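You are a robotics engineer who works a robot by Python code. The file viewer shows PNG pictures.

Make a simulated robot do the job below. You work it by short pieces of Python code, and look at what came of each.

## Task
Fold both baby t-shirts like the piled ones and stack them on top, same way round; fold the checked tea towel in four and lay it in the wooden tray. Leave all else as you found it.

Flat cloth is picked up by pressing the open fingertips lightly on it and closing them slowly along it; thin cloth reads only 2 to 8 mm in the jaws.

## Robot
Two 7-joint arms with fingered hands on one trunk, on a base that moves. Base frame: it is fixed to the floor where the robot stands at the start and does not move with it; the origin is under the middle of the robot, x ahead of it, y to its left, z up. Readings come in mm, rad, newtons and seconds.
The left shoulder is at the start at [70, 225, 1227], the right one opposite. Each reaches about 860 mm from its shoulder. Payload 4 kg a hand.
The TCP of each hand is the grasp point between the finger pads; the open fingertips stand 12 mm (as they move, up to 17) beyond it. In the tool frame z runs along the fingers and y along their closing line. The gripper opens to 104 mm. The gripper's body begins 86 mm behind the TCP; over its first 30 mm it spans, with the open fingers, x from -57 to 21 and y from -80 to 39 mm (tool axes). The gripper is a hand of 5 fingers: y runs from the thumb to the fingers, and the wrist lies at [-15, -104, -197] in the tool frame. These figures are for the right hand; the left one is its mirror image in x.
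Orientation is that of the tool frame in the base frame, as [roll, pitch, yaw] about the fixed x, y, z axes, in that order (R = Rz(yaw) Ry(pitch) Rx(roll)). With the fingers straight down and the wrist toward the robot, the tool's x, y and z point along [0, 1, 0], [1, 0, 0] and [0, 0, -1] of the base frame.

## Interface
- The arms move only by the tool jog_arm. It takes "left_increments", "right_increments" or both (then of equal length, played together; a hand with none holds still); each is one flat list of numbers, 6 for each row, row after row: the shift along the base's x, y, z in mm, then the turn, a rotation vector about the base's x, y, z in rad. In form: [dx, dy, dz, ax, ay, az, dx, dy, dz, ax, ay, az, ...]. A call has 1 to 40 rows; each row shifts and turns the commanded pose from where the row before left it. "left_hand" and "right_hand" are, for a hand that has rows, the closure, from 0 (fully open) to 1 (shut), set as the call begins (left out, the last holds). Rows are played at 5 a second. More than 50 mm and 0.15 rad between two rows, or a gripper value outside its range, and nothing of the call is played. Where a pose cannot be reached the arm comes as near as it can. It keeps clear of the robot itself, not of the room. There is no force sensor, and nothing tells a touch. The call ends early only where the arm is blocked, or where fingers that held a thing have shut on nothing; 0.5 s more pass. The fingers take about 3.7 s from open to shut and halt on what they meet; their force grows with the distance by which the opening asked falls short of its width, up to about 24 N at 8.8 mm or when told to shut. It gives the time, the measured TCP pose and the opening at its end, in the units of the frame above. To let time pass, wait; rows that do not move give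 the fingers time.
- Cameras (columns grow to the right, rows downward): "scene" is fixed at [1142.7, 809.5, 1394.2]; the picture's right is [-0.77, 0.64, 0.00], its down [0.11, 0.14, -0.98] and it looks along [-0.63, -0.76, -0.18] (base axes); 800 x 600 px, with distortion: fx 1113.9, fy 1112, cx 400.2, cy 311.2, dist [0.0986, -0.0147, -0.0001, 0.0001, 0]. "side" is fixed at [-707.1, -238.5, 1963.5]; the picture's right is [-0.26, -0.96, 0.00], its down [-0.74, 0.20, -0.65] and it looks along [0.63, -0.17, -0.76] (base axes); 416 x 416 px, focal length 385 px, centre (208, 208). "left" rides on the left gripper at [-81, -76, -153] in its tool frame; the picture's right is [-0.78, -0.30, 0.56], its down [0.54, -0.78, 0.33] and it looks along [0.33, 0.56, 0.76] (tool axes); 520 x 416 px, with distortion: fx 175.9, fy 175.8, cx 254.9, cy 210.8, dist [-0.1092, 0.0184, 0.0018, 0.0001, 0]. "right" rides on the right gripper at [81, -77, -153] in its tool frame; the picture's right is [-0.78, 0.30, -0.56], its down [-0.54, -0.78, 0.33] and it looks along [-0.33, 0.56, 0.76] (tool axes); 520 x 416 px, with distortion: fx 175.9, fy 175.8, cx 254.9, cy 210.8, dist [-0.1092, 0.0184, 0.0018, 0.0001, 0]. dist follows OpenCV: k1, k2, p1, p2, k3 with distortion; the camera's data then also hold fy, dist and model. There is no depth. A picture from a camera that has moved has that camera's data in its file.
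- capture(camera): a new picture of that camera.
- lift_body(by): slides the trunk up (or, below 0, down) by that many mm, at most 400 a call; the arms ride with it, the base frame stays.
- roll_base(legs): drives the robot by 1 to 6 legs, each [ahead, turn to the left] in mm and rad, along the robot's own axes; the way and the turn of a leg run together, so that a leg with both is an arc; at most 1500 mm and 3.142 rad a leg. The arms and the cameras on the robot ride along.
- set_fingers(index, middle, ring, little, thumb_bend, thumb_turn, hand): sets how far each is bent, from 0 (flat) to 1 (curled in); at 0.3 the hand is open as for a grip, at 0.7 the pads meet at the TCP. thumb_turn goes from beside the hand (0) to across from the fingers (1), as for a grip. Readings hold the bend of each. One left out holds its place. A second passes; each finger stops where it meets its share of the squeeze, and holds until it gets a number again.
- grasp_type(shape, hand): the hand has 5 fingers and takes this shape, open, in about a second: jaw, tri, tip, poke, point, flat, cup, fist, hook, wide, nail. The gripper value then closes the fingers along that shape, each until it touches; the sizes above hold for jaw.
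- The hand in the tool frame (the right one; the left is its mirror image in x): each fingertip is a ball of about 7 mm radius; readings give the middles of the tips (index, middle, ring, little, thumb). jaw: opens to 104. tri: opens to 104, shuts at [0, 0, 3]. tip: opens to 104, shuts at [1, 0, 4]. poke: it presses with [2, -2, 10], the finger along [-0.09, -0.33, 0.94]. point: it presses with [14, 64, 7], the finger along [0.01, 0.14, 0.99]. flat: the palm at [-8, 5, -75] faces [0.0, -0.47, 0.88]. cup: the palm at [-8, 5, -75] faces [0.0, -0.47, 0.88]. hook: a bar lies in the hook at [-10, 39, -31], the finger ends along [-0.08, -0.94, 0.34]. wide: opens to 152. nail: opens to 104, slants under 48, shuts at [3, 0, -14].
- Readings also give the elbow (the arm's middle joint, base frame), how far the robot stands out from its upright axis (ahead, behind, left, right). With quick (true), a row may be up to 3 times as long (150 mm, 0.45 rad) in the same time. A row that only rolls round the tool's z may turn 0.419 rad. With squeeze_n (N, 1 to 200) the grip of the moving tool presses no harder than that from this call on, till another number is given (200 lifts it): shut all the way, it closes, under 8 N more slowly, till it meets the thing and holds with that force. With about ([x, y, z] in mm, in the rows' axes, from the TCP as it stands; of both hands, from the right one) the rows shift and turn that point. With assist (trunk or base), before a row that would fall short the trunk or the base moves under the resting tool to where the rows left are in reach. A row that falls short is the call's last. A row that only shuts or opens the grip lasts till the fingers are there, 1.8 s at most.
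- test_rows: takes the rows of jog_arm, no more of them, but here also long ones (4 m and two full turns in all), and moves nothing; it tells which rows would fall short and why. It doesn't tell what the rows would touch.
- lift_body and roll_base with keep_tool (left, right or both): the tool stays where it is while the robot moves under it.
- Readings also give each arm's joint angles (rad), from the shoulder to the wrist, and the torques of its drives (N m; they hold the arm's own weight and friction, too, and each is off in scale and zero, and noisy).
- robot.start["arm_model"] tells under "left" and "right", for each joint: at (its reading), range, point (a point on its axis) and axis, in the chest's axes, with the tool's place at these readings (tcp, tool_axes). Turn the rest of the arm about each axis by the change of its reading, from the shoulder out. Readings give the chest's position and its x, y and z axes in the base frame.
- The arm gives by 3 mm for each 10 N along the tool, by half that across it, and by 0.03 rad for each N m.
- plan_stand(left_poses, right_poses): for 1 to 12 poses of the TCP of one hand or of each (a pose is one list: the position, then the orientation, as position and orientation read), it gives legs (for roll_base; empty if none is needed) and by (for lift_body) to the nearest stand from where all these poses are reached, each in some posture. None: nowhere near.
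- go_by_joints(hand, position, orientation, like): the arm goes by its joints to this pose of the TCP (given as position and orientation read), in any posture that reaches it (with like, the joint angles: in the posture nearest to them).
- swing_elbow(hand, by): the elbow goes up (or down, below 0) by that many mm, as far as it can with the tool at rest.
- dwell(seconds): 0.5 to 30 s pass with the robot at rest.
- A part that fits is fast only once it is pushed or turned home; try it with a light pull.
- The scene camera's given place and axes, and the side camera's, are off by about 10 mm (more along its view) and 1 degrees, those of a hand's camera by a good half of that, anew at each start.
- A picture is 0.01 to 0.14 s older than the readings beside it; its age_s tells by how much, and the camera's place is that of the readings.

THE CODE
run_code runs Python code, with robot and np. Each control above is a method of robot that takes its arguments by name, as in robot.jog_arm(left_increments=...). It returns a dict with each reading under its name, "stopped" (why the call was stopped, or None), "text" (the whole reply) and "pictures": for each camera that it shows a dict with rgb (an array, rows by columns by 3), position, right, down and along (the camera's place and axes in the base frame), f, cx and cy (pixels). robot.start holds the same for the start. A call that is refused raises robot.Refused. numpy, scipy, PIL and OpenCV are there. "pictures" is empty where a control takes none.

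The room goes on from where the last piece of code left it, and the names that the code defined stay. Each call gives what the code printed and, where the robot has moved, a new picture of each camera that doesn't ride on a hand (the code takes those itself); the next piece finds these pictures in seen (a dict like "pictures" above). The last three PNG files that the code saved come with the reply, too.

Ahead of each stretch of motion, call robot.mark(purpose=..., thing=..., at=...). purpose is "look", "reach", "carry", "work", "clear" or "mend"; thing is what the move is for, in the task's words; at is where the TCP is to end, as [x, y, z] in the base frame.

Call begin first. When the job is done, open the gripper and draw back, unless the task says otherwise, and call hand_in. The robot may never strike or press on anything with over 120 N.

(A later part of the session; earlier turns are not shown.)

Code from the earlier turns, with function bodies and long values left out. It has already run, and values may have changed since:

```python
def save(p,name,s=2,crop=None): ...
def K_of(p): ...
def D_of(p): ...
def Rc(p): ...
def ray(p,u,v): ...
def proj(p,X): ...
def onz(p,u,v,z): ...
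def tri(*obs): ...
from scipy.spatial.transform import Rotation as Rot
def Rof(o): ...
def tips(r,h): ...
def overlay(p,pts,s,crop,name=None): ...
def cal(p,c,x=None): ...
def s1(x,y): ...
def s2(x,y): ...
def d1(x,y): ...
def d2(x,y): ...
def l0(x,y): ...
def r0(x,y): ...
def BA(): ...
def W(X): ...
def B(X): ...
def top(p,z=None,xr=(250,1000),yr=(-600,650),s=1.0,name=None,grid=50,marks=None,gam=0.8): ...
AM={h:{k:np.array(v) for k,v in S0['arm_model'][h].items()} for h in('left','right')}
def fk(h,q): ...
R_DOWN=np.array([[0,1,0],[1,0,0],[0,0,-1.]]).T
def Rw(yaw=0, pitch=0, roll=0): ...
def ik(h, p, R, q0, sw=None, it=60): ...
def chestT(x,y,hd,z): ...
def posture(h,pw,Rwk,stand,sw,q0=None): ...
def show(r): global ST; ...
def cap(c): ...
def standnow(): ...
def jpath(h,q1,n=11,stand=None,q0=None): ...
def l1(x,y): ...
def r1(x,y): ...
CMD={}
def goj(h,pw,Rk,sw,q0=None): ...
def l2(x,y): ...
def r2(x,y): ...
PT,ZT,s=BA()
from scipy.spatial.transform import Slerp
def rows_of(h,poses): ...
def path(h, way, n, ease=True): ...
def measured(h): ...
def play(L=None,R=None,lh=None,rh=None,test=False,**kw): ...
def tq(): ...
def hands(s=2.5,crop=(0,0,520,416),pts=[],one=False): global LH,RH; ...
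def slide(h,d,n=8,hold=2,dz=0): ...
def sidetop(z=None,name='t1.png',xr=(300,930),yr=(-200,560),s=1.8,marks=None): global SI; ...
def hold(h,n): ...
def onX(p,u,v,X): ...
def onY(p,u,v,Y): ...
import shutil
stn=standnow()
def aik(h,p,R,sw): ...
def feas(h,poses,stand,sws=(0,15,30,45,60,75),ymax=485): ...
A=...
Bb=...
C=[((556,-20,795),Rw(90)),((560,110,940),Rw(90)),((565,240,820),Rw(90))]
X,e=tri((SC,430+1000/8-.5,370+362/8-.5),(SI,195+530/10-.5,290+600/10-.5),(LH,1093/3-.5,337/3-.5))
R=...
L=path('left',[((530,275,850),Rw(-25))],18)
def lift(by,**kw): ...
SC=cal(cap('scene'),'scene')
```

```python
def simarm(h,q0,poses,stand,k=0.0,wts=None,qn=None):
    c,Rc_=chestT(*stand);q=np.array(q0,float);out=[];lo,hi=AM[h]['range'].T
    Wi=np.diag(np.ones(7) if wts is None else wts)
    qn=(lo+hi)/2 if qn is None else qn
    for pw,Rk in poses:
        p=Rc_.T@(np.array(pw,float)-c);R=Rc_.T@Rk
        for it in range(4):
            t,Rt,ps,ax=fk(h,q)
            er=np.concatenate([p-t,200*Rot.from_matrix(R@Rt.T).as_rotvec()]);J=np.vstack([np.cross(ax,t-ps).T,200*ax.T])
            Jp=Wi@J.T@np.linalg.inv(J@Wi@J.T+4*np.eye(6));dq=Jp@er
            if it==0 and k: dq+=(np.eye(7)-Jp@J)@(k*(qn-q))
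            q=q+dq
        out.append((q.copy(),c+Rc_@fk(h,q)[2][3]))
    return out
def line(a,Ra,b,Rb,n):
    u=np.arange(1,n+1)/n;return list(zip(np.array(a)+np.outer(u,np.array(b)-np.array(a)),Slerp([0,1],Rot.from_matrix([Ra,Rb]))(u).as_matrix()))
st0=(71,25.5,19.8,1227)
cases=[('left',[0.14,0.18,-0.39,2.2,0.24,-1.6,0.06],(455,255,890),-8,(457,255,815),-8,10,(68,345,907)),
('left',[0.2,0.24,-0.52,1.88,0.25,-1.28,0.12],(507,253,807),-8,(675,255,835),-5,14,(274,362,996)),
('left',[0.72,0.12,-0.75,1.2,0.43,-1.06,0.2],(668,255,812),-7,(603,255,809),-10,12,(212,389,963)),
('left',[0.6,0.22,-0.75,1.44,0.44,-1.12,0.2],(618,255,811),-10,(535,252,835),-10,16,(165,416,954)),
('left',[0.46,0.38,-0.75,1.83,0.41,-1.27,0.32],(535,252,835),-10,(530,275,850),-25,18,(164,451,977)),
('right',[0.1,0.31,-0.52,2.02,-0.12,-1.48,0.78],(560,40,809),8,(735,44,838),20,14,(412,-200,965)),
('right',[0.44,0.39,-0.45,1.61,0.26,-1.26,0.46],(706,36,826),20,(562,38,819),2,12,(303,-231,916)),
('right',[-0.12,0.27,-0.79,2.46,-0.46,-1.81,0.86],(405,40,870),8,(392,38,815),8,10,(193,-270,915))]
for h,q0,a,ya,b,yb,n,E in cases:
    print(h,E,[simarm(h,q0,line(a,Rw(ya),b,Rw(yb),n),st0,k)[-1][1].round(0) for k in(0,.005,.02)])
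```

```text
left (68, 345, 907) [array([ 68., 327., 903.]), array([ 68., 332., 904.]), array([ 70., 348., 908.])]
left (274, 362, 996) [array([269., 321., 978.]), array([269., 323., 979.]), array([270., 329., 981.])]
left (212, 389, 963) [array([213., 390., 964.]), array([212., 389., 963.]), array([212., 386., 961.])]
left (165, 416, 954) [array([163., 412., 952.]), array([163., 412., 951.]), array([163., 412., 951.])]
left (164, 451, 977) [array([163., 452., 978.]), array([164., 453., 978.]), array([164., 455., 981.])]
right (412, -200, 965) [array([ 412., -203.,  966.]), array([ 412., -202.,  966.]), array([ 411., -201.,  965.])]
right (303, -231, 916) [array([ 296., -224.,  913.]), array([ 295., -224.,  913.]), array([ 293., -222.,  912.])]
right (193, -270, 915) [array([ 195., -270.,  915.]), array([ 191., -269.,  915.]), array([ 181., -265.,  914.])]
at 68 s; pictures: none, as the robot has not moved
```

```python
def pred(h,poses,every=3):
    o=simarm(h,ST[h+'_joint angles'],poses,standnow())
    for i in list(range(every-1,len(o)-1,every))+[len(o)-1]: print('   ',h,i,poses[i][0].round(0),'E',o[i][1].round(0),o[i][0].round(2))
R=path('right',[((550,-15,870),Rw(75),3),((560,-22,830),Rw(90),4.3),((560,-22,805),Rw(90),5.3),((560,-22,792),None,6.5)],18)
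pred('right',R);t=play(None,R,test=True)
robot.mark(purpose='reach',thing='yellow baby t-shirt',at=B([560,-22,792]).tolist())
r=play(None,R,None,.57);tq()
hands(3);sidetop(z=ZT+8);
```

```text
right 2 [508.  38. 918.] E [ 297. -294. 1036.] [ 0.06  0.52 -0.63  2.2   0.05 -1.4   0.7 ]
    right 5 [534.   3. 896.] E [ 335. -362. 1094.] [ 0.13  0.81 -0.63  2.07  0.54 -0.99  0.28]
    right 8 [553. -17. 863.] E [ 376. -373. 1131.] [ 0.33  0.92 -0.82  1.81  1.15 -0.78 -0.47]
    right 11 [560. -22. 822.] E [ 387. -352. 1120.] [ 0.39  0.85 -0.88  1.59  1.39 -0.81 -0.91]
    right 14 [560. -22. 799.] E [ 384. -344. 1110.] [ 0.38  0.81 -0.89  1.52  1.41 -0.79 -0.98]
    right 17 [560. -22. 792.] E [ 384. -341. 1107.] [ 0.37  0.8  -0.89  1.5   1.41 -0.78 -1.  ]
every row is in reach
right fingertips at the last pose, as now bent (base frame): [[-391.0, -392.0, 788.0], [-403.0, -404.0, 788.0], [-415.0, -415.0, 791.0], [-424.0, -427.0, 804.0], [-433.0, -358.0, 789.0]]
Traceback (most recent call last):
  File "code37", line 8, in <module>
    r=play(None,R,None,.57);tq()
  File "code13", line 48, in play
    r=robot.jog_arm(**a,**kw)
Refused: row 6 steps farther than a row can; nothing moved
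at 68 s; pictures: scene, side
```

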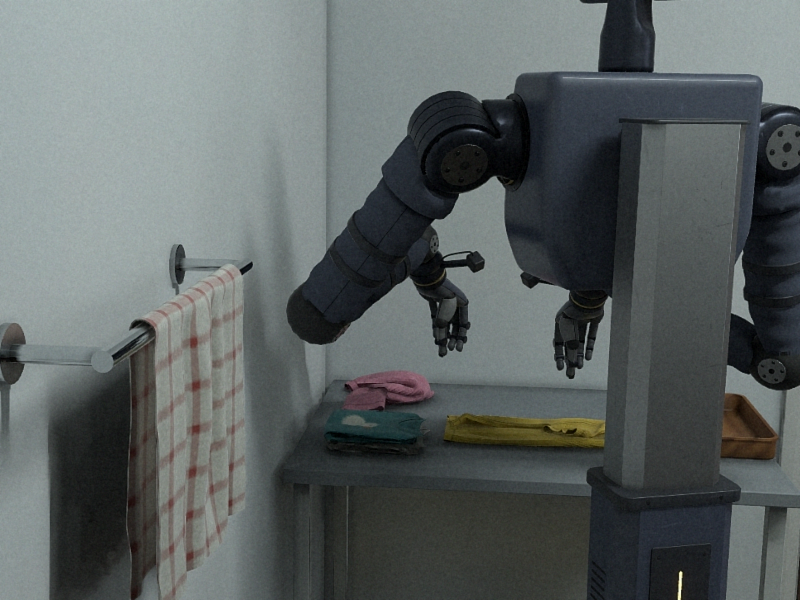

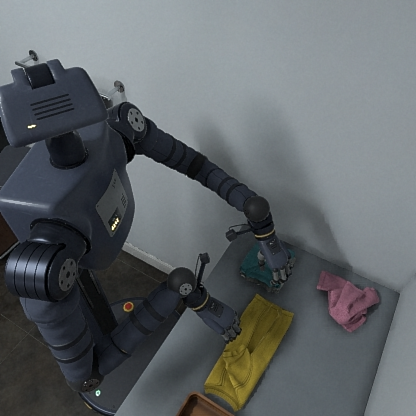

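```python
def maxstep(h,poses):
    a=np.array(rows_of(h,poses)).reshape(-1,6);return np.linalg.norm(a[:,:3],axis=1).max().round(1),np.linalg.norm(a[:,3:],axis=1).max().round(3)
R=path('right',[((550,-15,870),Rw(75),4.2),((560,-22,830),Rw(90),5.4),((560,-22,805),Rw(90),6.2),((560,-22,792.5),None,7.2)],18)
print(maxstep('right',R))
r=play(None,R,None,.57);tq()
hands(3);sidetop(z=ZT+8);
```

```text
(np.float64(18.1), np.float64(0.139))
t 72.1 stopped None
left W [529.5 275.3 949.3] yaw/pitch/roll [-24.8  -0.2   0.1] open 36.8 elbow [ 164.  452. 1078.] q [ 0.53  0.49 -0.74  1.81  0.72 -1.2   0.02]
right W [560.1 -20.6 795.9] yaw/pitch/roll [90.1  0.3  0. ] open 44.1 elbow [ 378. -340. 1102.] q [ 0.35  0.78 -0.84  1.51  1.39 -0.81 -1.  ]
chest [  70.2   25.5 1326.8] 19.8 base [73.1 24.6] 19.9
left err [-0.5  0.3 -0.7] [0.2 0.1 0.2] tipsW z [945.1 945.2 949.4 961.6 946. ]
right err [0.1 1.4 3.4] [0.3 0.  0.1] tipsW z [792.9 792.6 795.2 808.  792.4]
tq [10.67, 1.16, 5.65, 6.06, -0.05, 1.06, 0.01] [7.03, 6.62, 4.28, 2.5, -0.05, 0.27, -0.15]
at 72 s; pictures: scene, side, left.png, right.png, t1.png
```

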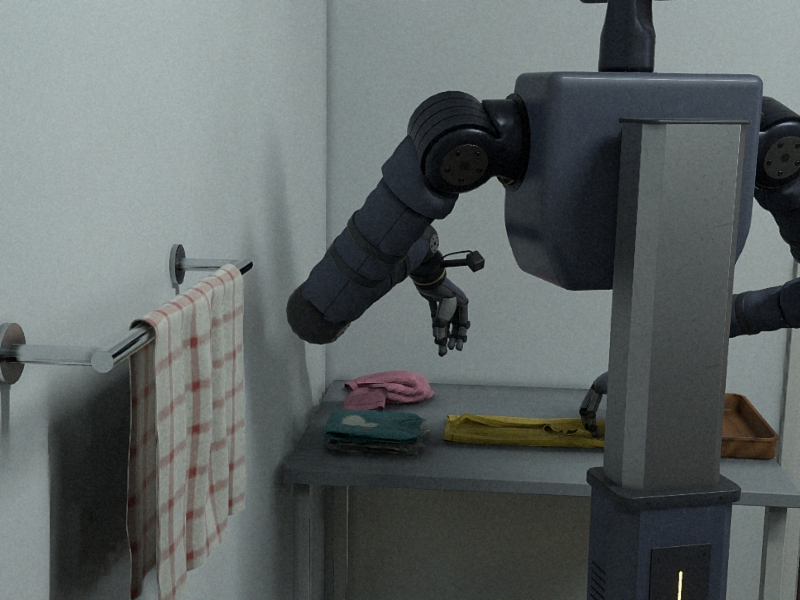

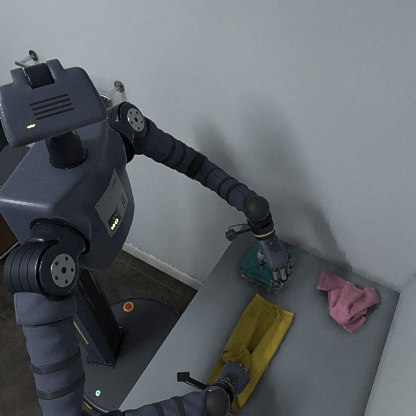

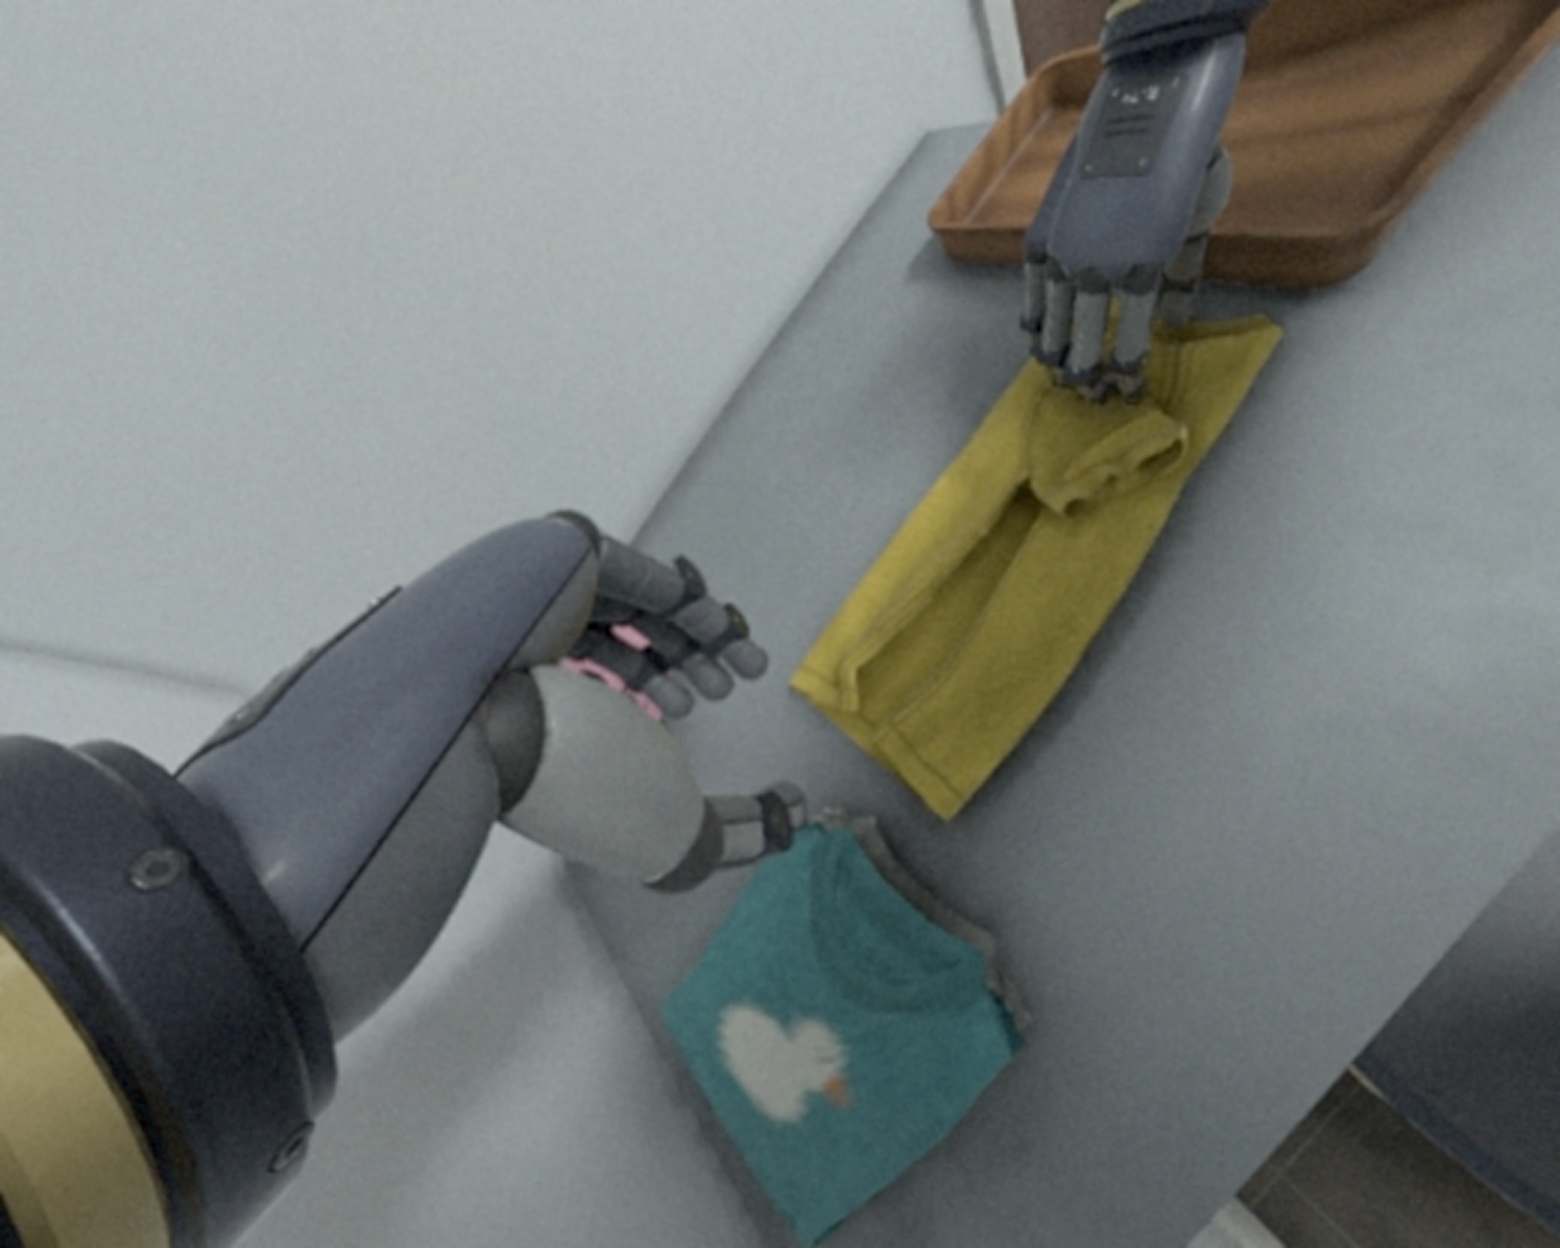

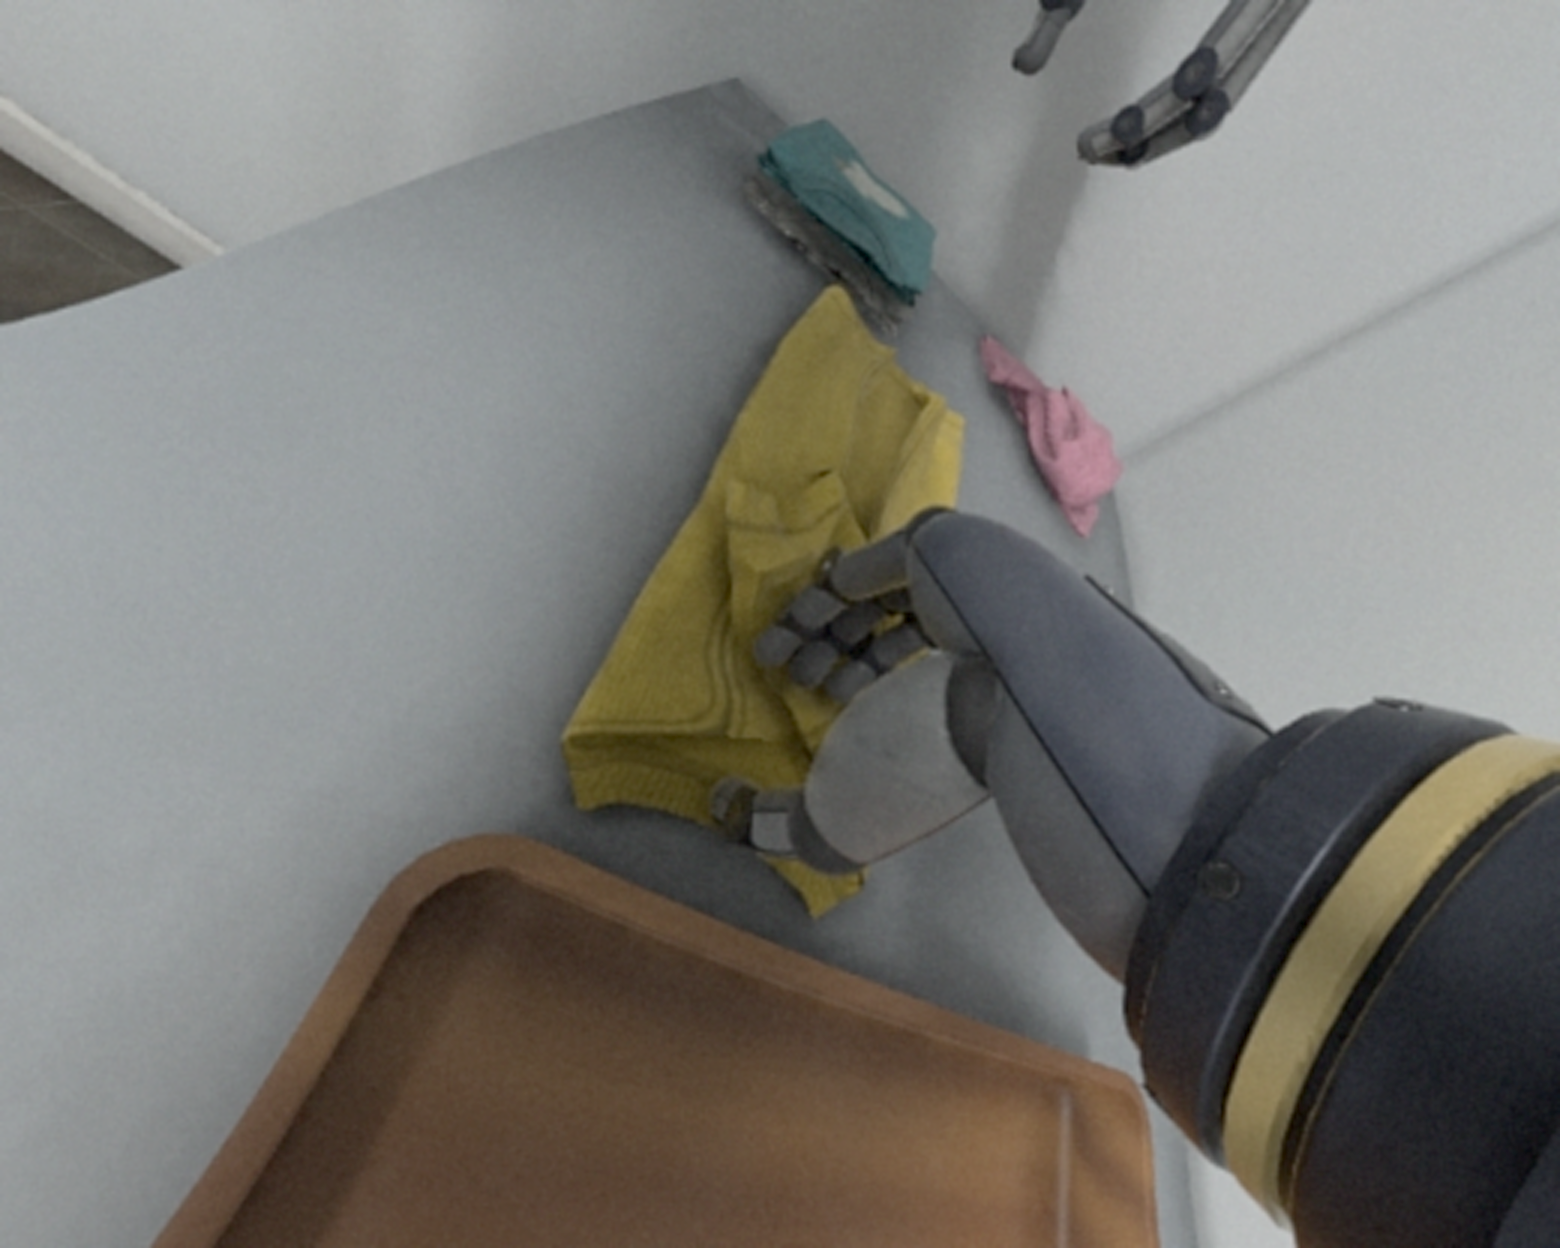

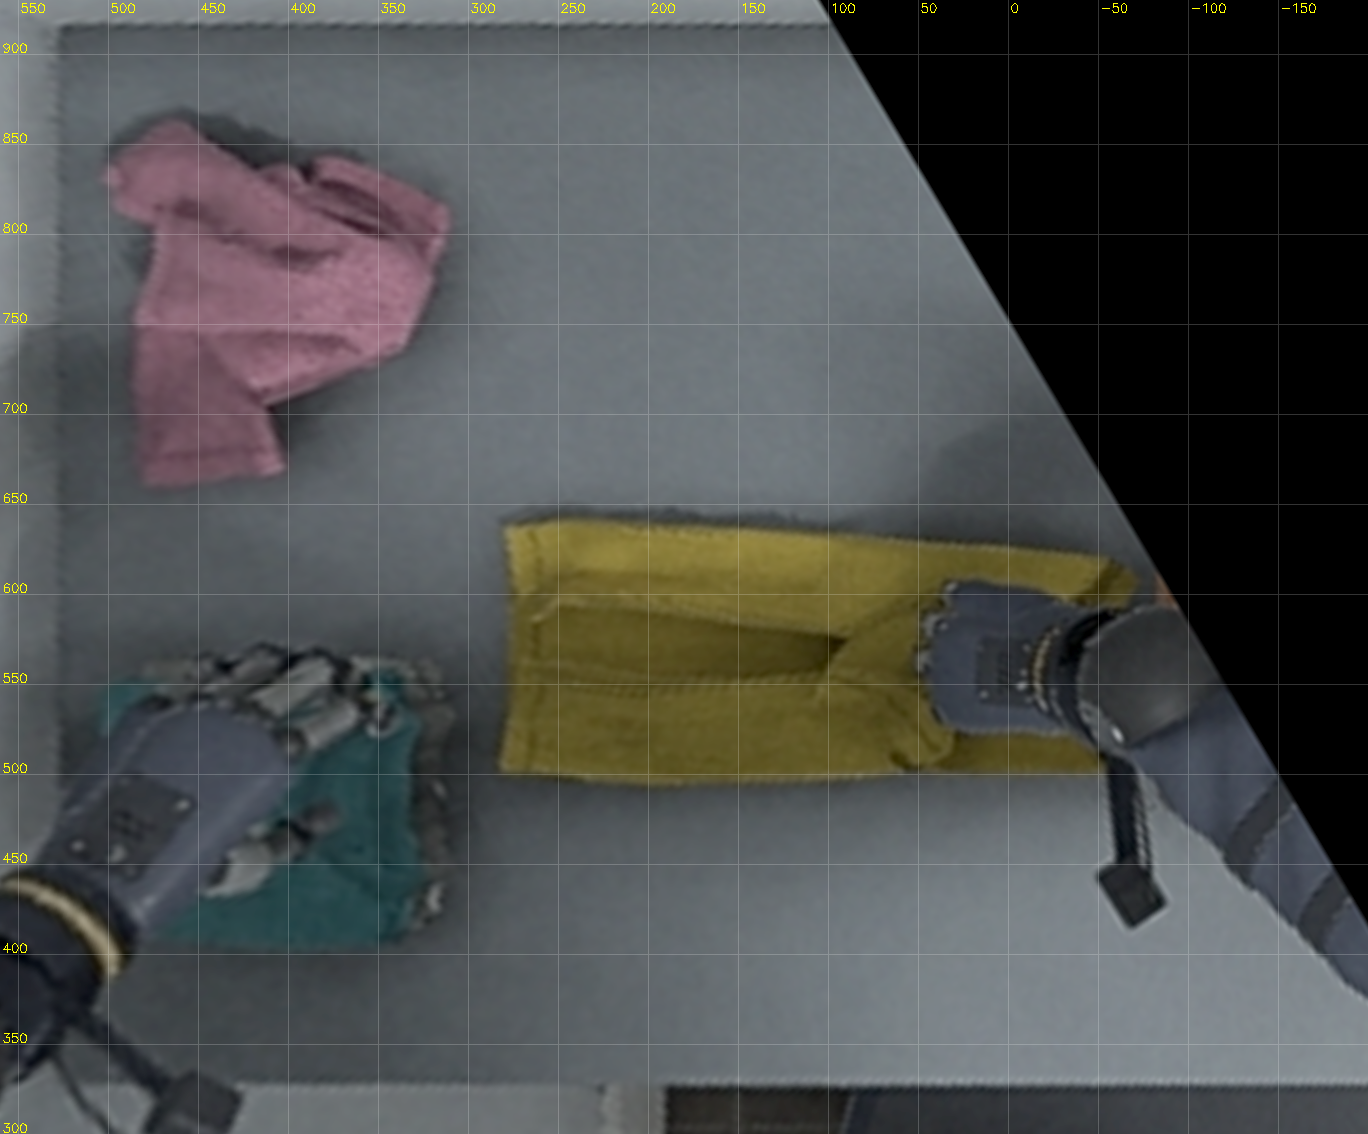

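```python
robot.mark(purpose='work',thing='yellow baby t-shirt',at=B([565,200,820]).tolist())
r=play(None,[(np.array([560,-22,792.5]),Rw(90,4))])
r=play(None,slide('right',22,8,2),None,1);print(r['right_fingertips'])
hands(4,(140,140,340,340),one=True);shutil.copy('hands.png','hands0.png')
R=path('right',[((560,8,825),Rw(90,4),1),((561,35,855),Rw(90,0),2)],6)
r=play(None,R)
hands(3);
```

```text
t 72.8 stopped None
left W [529.7 275.1 949.3] yaw/pitch/roll [-24.8  -0.2   0.1] open 36.8 elbow [ 164.  452. 1078.] q [ 0.53  0.49 -0.74  1.81  0.72 -1.2   0.02]
right W [560.  -21.8 794.7] yaw/pitch/roll [90.1  4.1  0. ] open 44.7 elbow [ 371. -343. 1100.] q [ 0.31  0.79 -0.8   1.48  1.5  -0.78 -1.12]
chest [  70.6   25.3 1326.7] 19.8 base [73.1 24.6] 19.9
left err [-0.3  0.1 -0.7] [0.2 0.1 0.2] tipsW z [945.1 945.2 949.4 961.6 946. ]
right err [0.  0.2 2.2] [0.1 0.  0.1] tipsW z [793.5 792.7 795.9 808.9 789.3]
t 75.3 stopped None
left W [529.6 275.5 949.3] yaw/pitch/roll [-24.8  -0.2   0.1] open 36.8 elbow [ 164.  452. 1078.] q [ 0.53  0.49 -0.74  1.81  0.72 -1.2   0.02]
right W [560.9   1.4 795.8] yaw/pitch/roll [90.1  4.2 -0.1] open 0.0 elbow [ 377. -330. 1093.] q [ 0.34  0.74 -0.82  1.48  1.44 -0.78 -1.06]
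chest [  70.3   25.6 1326.8] 19.8 base [73.1 24.6] 19.9
left err [-0.4  0.5 -0.7] [0.2 0.1 0.2] tipsW z [945.1 945.2 949.4 961.6 946. ]
right err [0.9 1.4 3.3] [ 0.2 -0.1  0.1] tipsW z [792.3 792.4 795.6 807.7 790.6]
[[8.0, 3.9, 3.8], [-11.3, 4.2, 3.7], [-27.9, -0.2, 0.2], [-41.3, 2.6, -11.7], [1.1, -12.9, 4.3]]
t 77.1 stopped None
left W [530.1 275.2 949.2] yaw/pitch/roll [-24.8  -0.2   0.1] open 36.8 elbow [ 164.  452. 1078.] q [ 0.53  0.49 -0.74  1.81  0.72 -1.2   0.02]
right W [561.6  34.7 855.9] yaw/pitch/roll [90.1  0.1  0.1] open 0.0 elbow [ 403. -322. 1108.] q [ 0.47  0.75 -0.88  1.65  1.25 -0.91 -0.73]
chest [  71.1   25.6 1327.1] 19.8 base [73.1 24.6] 19.9
left err [ 0.1  0.2 -0.8] [0.2 0.1 0.2] tipsW z [945.  945.1 949.3 961.5 945.9]
right err [ 0.6 -0.3  0.9] [0.1 0.1 0.1] tipsW z [850.9 851.4 855.6 867.5 852. ]
at 77 s; pictures: scene, side, hands0.png, left.png, right.png
```

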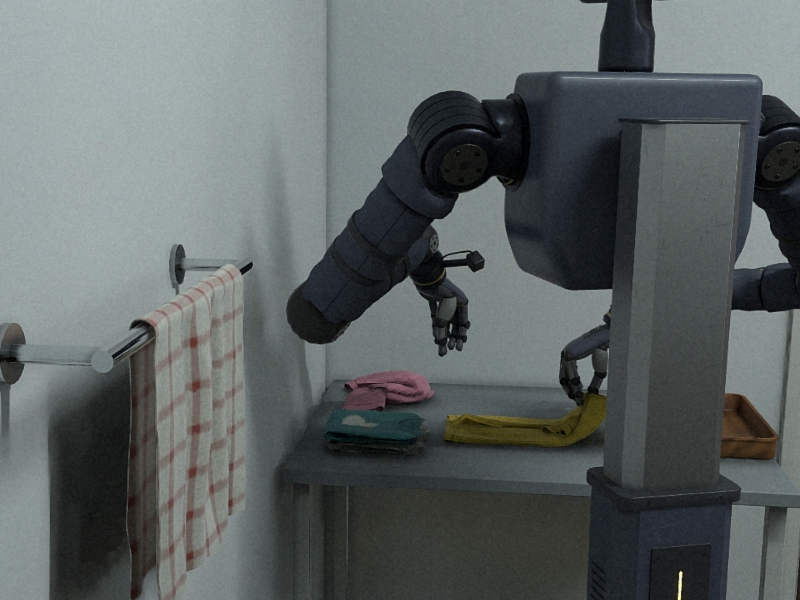

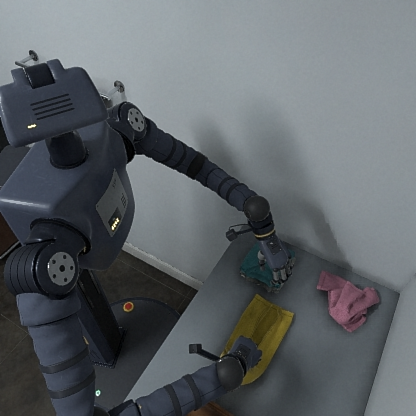

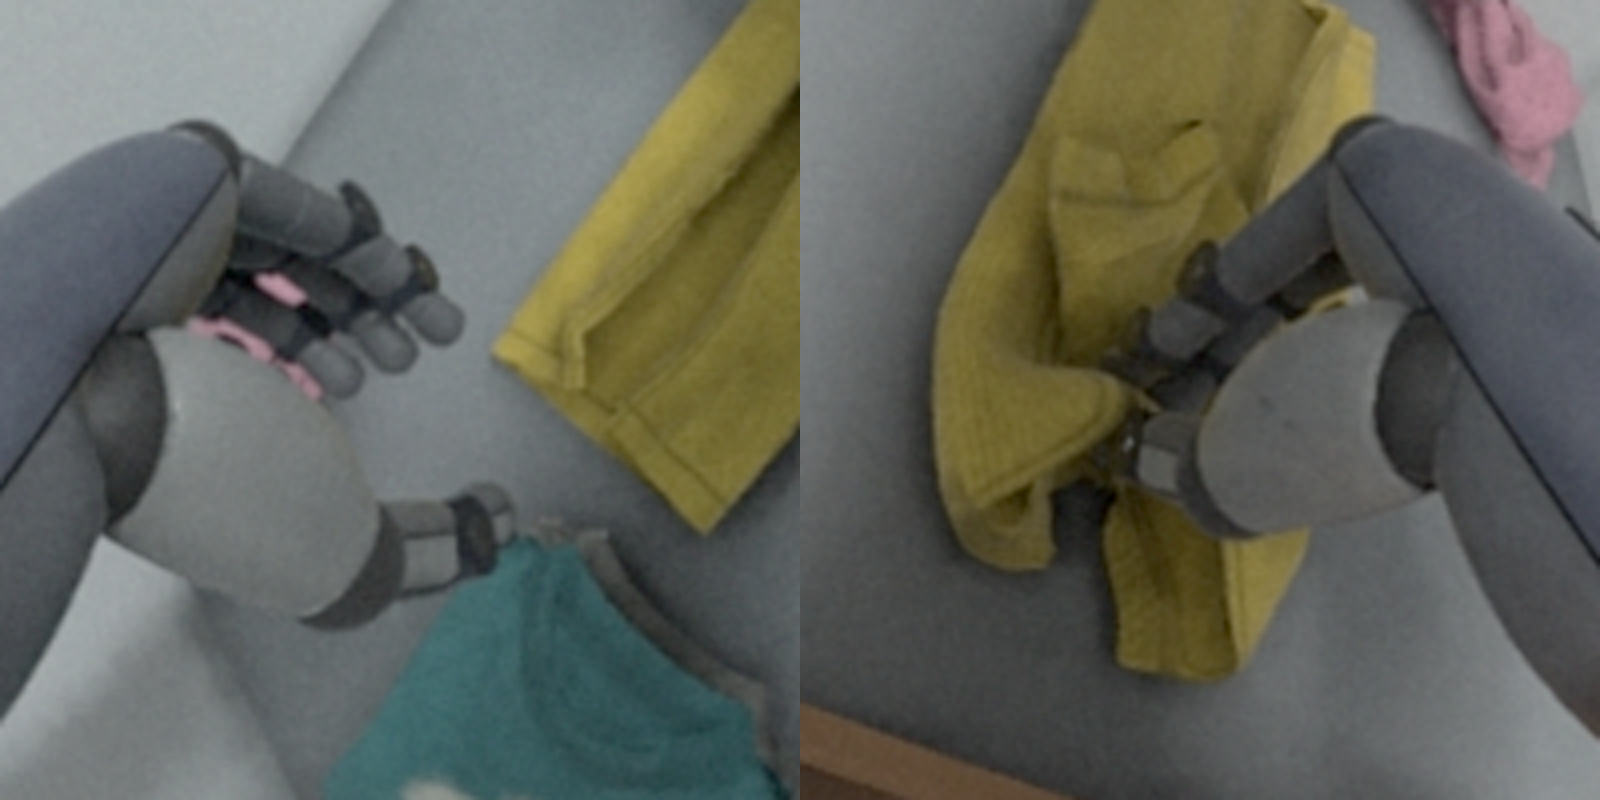

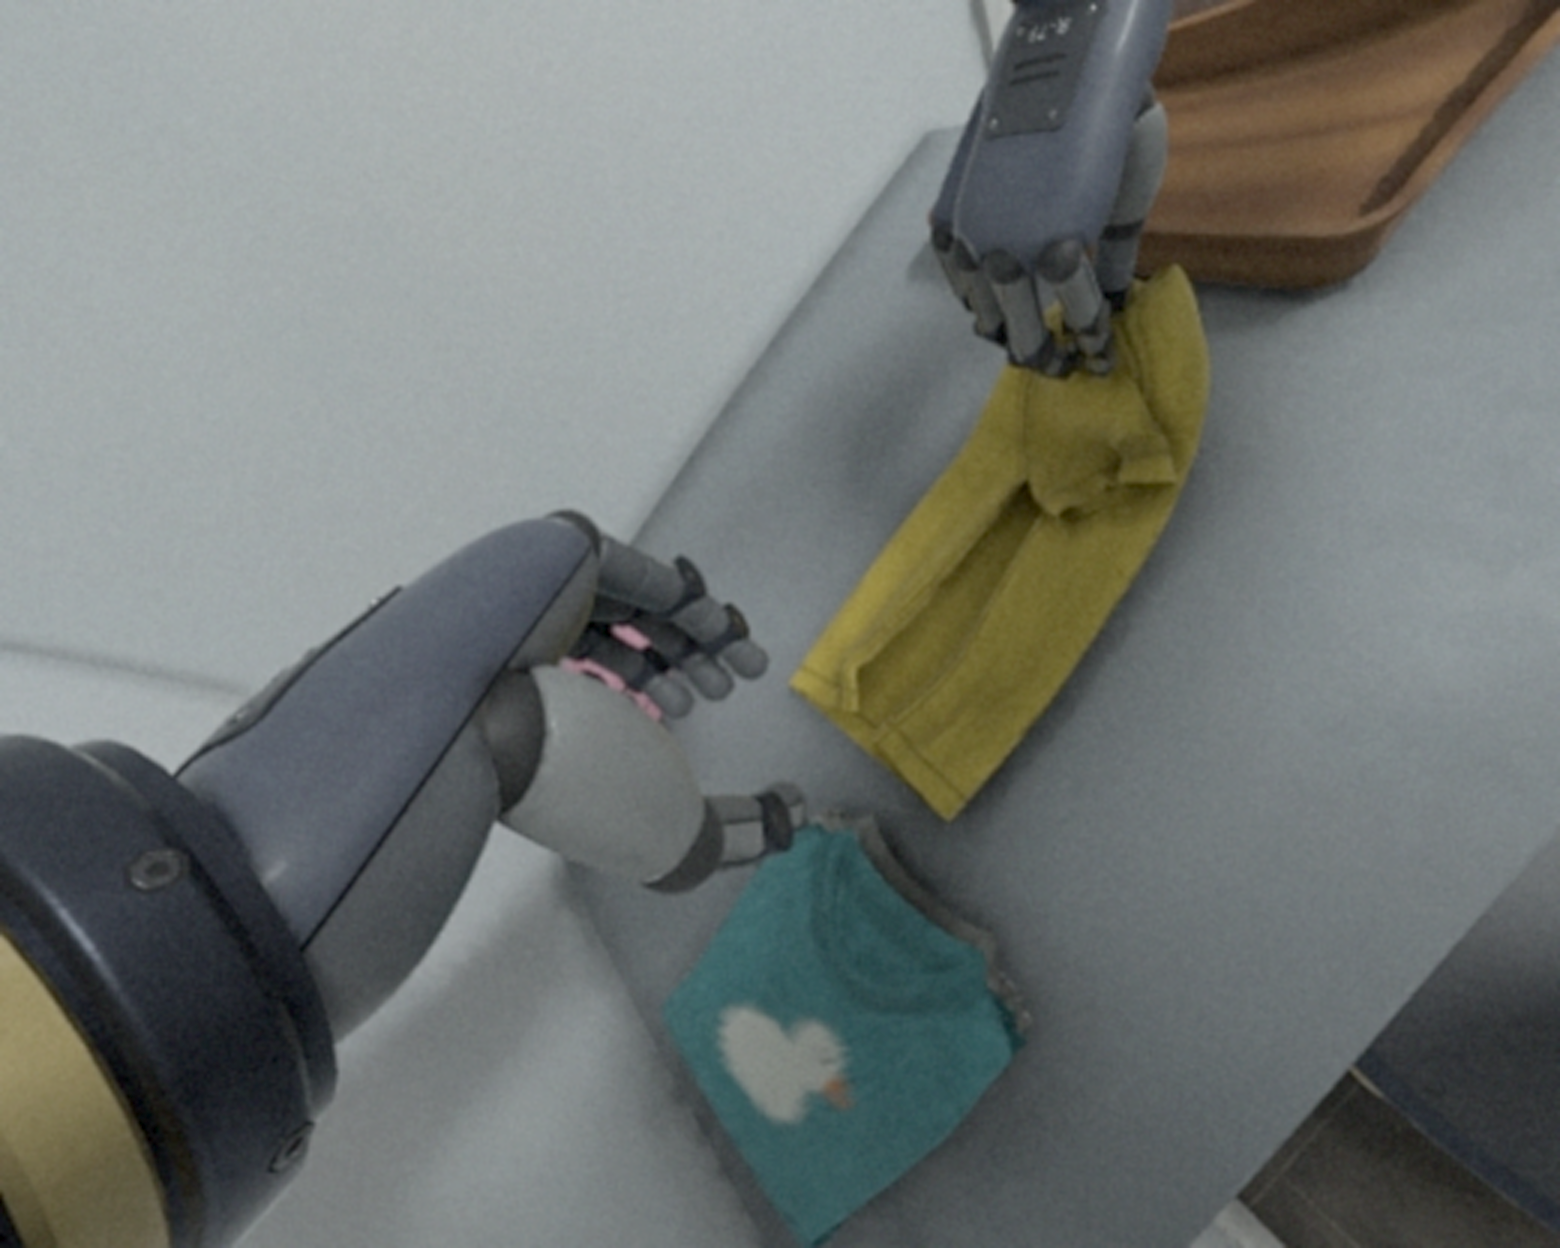

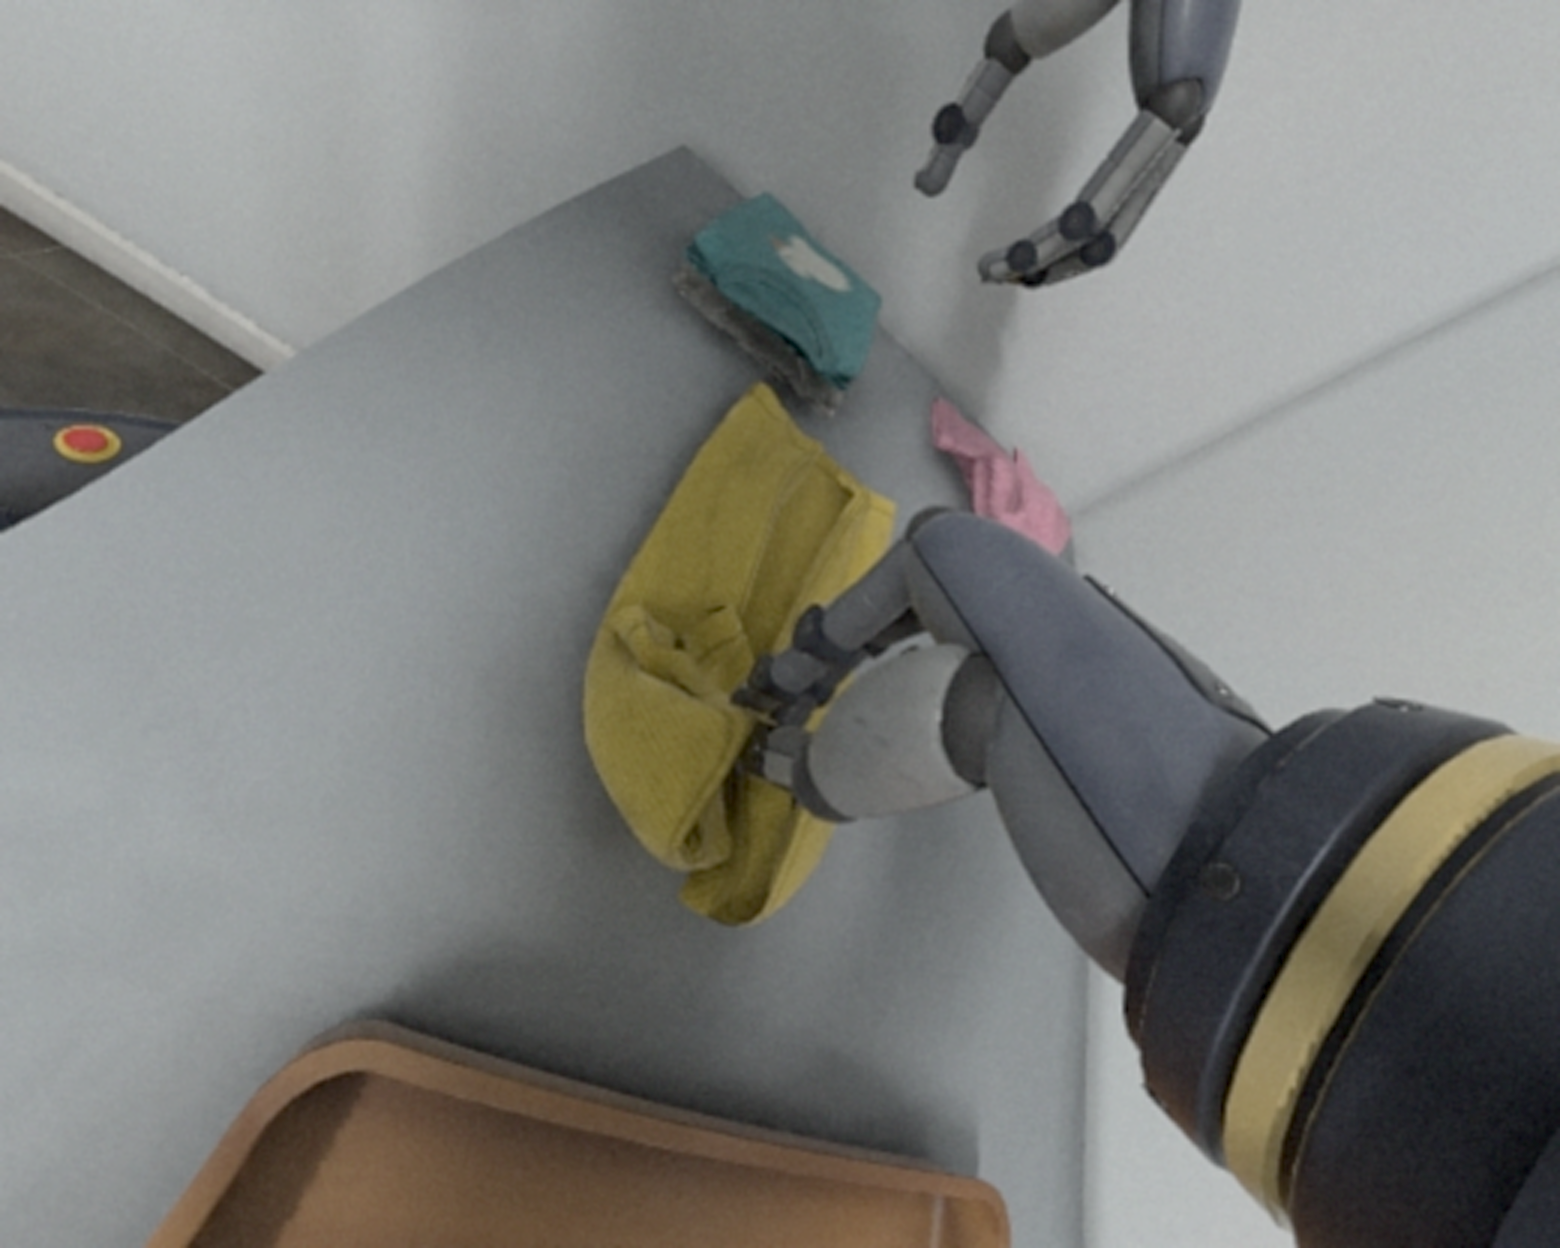

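```python
R=path('right',[((562,70,874),Rw(90,-10),1),((564,110,880),Rw(90,-20),2),((565,150,870),Rw(90,-28),3),((566,178,848),Rw(90,-32),4)],12)
L=path('left',[((480,365,935),Rw(-40))],12)
pred('left',L);pred('right',R);print(maxstep('right',R),maxstep('left',L));play(L,R,test=True)
```

```text
left 2 [520. 293. 947.] E [ 151.  466. 1084.] [ 0.51  0.55 -0.72  1.81  0.81 -1.17 -0.08]
    left 5 [505. 320. 942.] E [ 133.  484. 1095.] [ 0.5   0.64 -0.7   1.8   0.94 -1.13 -0.22]
    left 8 [490. 347. 938.] E [ 117.  500. 1105.] [ 0.48  0.71 -0.68  1.78  1.07 -1.1  -0.38]
    left 11 [480. 365. 935.] E [ 106.  508. 1113.] [ 0.47  0.75 -0.66  1.76  1.16 -1.09 -0.49]
    right 2 [562.  63. 872.] E [ 428. -284. 1107.] [ 0.59  0.65 -0.95  1.65  1.08 -1.09 -0.52]
    right 5 [564. 110. 880.] E [ 457. -206. 1109.] [ 0.74  0.44 -1.06  1.51  0.94 -1.31 -0.37]
    right 8 [565. 156. 867.] E [ 465. -128. 1115.] [ 0.84  0.22 -1.15  1.25  0.88 -1.4  -0.34]
    right 11 [566. 178. 848.] E [ 459.  -88. 1119.] [ 0.87  0.1  -1.18  1.06  0.85 -1.38 -0.37]
(np.float64(17.4), np.float64(0.072)) (np.float64(10.8), np.float64(0.027))
every row is in reach
left fingertips at the last pose, as now bent (base frame): [[-113.0, -593.0, 930.0], [-112.0, -610.0, 930.0], [-110.0, -627.0, 934.0], [-111.0, -642.0, 946.0], [-60.0, -595.0, 931.0]]
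right fingertips at the last pose, as now bent (base frame): [[-273.0, -520.0, 842.0], [-284.0, -531.0, 843.0], [-299.0, -544.0, 848.0], [-303.0, -559.0, 857.0], [-287.0, -515.0, 851.0]]
at 77 s; pictures: scene, side
```

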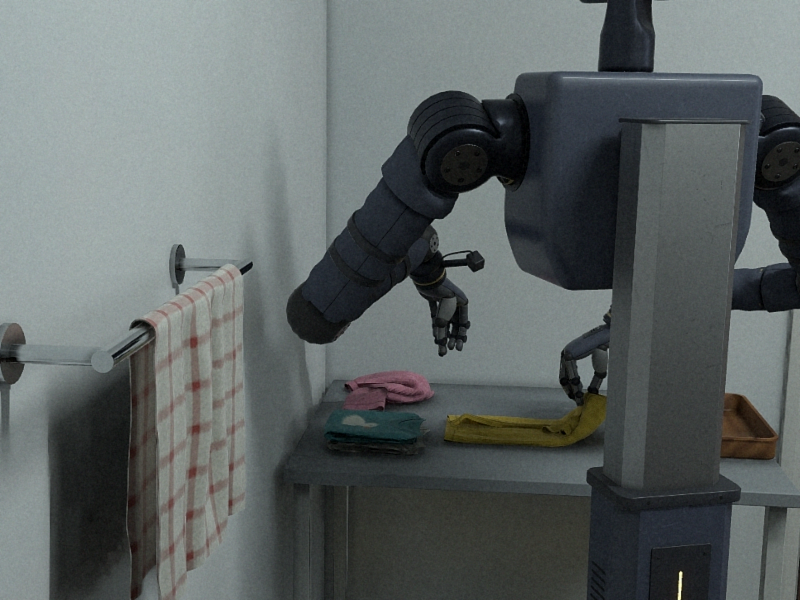

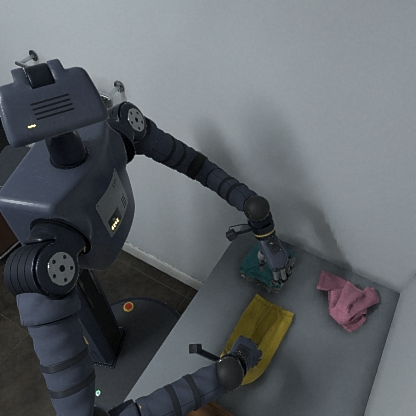

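```python
r=robot.swing_elbow(hand='left',by=-55);show(r)
L=path('left',[((485,362,935),Rw(-40))],12)
pred('left',L)
o=simarm('left',ST['left_joint angles'],L,standnow())
if max(e[1] for _,e in o)<470:
    r=play(L,R)
    hands(3);SC=cal(cap('scene'),'scene');overlay(SC,[],7,(420,350,620,470),'scene1.png');
```

```text
t 78.5 stopped None
left W [529.8 274.6 949.5] yaw/pitch/roll [-24.8  -0.2   0.1] open 36.8 elbow [ 157.  363. 1028.] q [ 0.34  0.22 -0.39  1.81  0.54 -1.41 -0.27]
right W [561.3  35.4 855.2] yaw/pitch/roll [90.1  0.2  0.1] open 0.0 elbow [ 402. -321. 1108.] q [ 0.47  0.75 -0.88  1.64  1.25 -0.91 -0.73]
chest [  71.1   25.4 1327.3] 19.8 base [73.1 24.6] 19.9
    left 2 [521. 293. 947.] E [ 147.  378. 1031.] [ 0.33  0.27 -0.36  1.81  0.63 -1.4  -0.35]
    left 5 [508. 318. 942.] E [ 135.  397. 1035.] [ 0.32  0.33 -0.32  1.79  0.74 -1.4  -0.47]
    left 8 [494. 344. 938.] E [ 124.  414. 1041.] [ 0.31  0.4  -0.29  1.77  0.86 -1.4  -0.59]
    left 11 [485. 362. 935.] E [ 117.  425. 1046.] [ 0.3   0.44 -0.26  1.74  0.93 -1.41 -0.68]
t 81.4 stopped None
left W [485.1 362.5 934.5] yaw/pitch/roll [-40.1   0.1   0.2] open 36.8 elbow [ 115.  428. 1047.] q [ 0.3   0.45 -0.27  1.75  0.94 -1.39 -0.68]
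right W [566.6 178.5 848.3] yaw/pitch/roll [ 89.9 -31.9   0. ] open 0.0 elbow [ 458.  -87. 1118.] q [ 0.86  0.1  -1.17  1.06  0.85 -1.38 -0.37]
chest [  71.1   26.  1327.2] 19.8 base [73.1 24.6] 20.0
left err [ 0.1  0.5 -0.5] [ 0.1 -0.2 -0.1] tipsW z [930.4 930.6 934.8 947.  931.1]
right err [0.6 0.5 0.3] [ 0.1 -0.  -0.1] tipsW z [842.2 842.2 848.2 856.9 850.3]
at 82 s; pictures: scene, side, left.png, right.png, scene1.png
```

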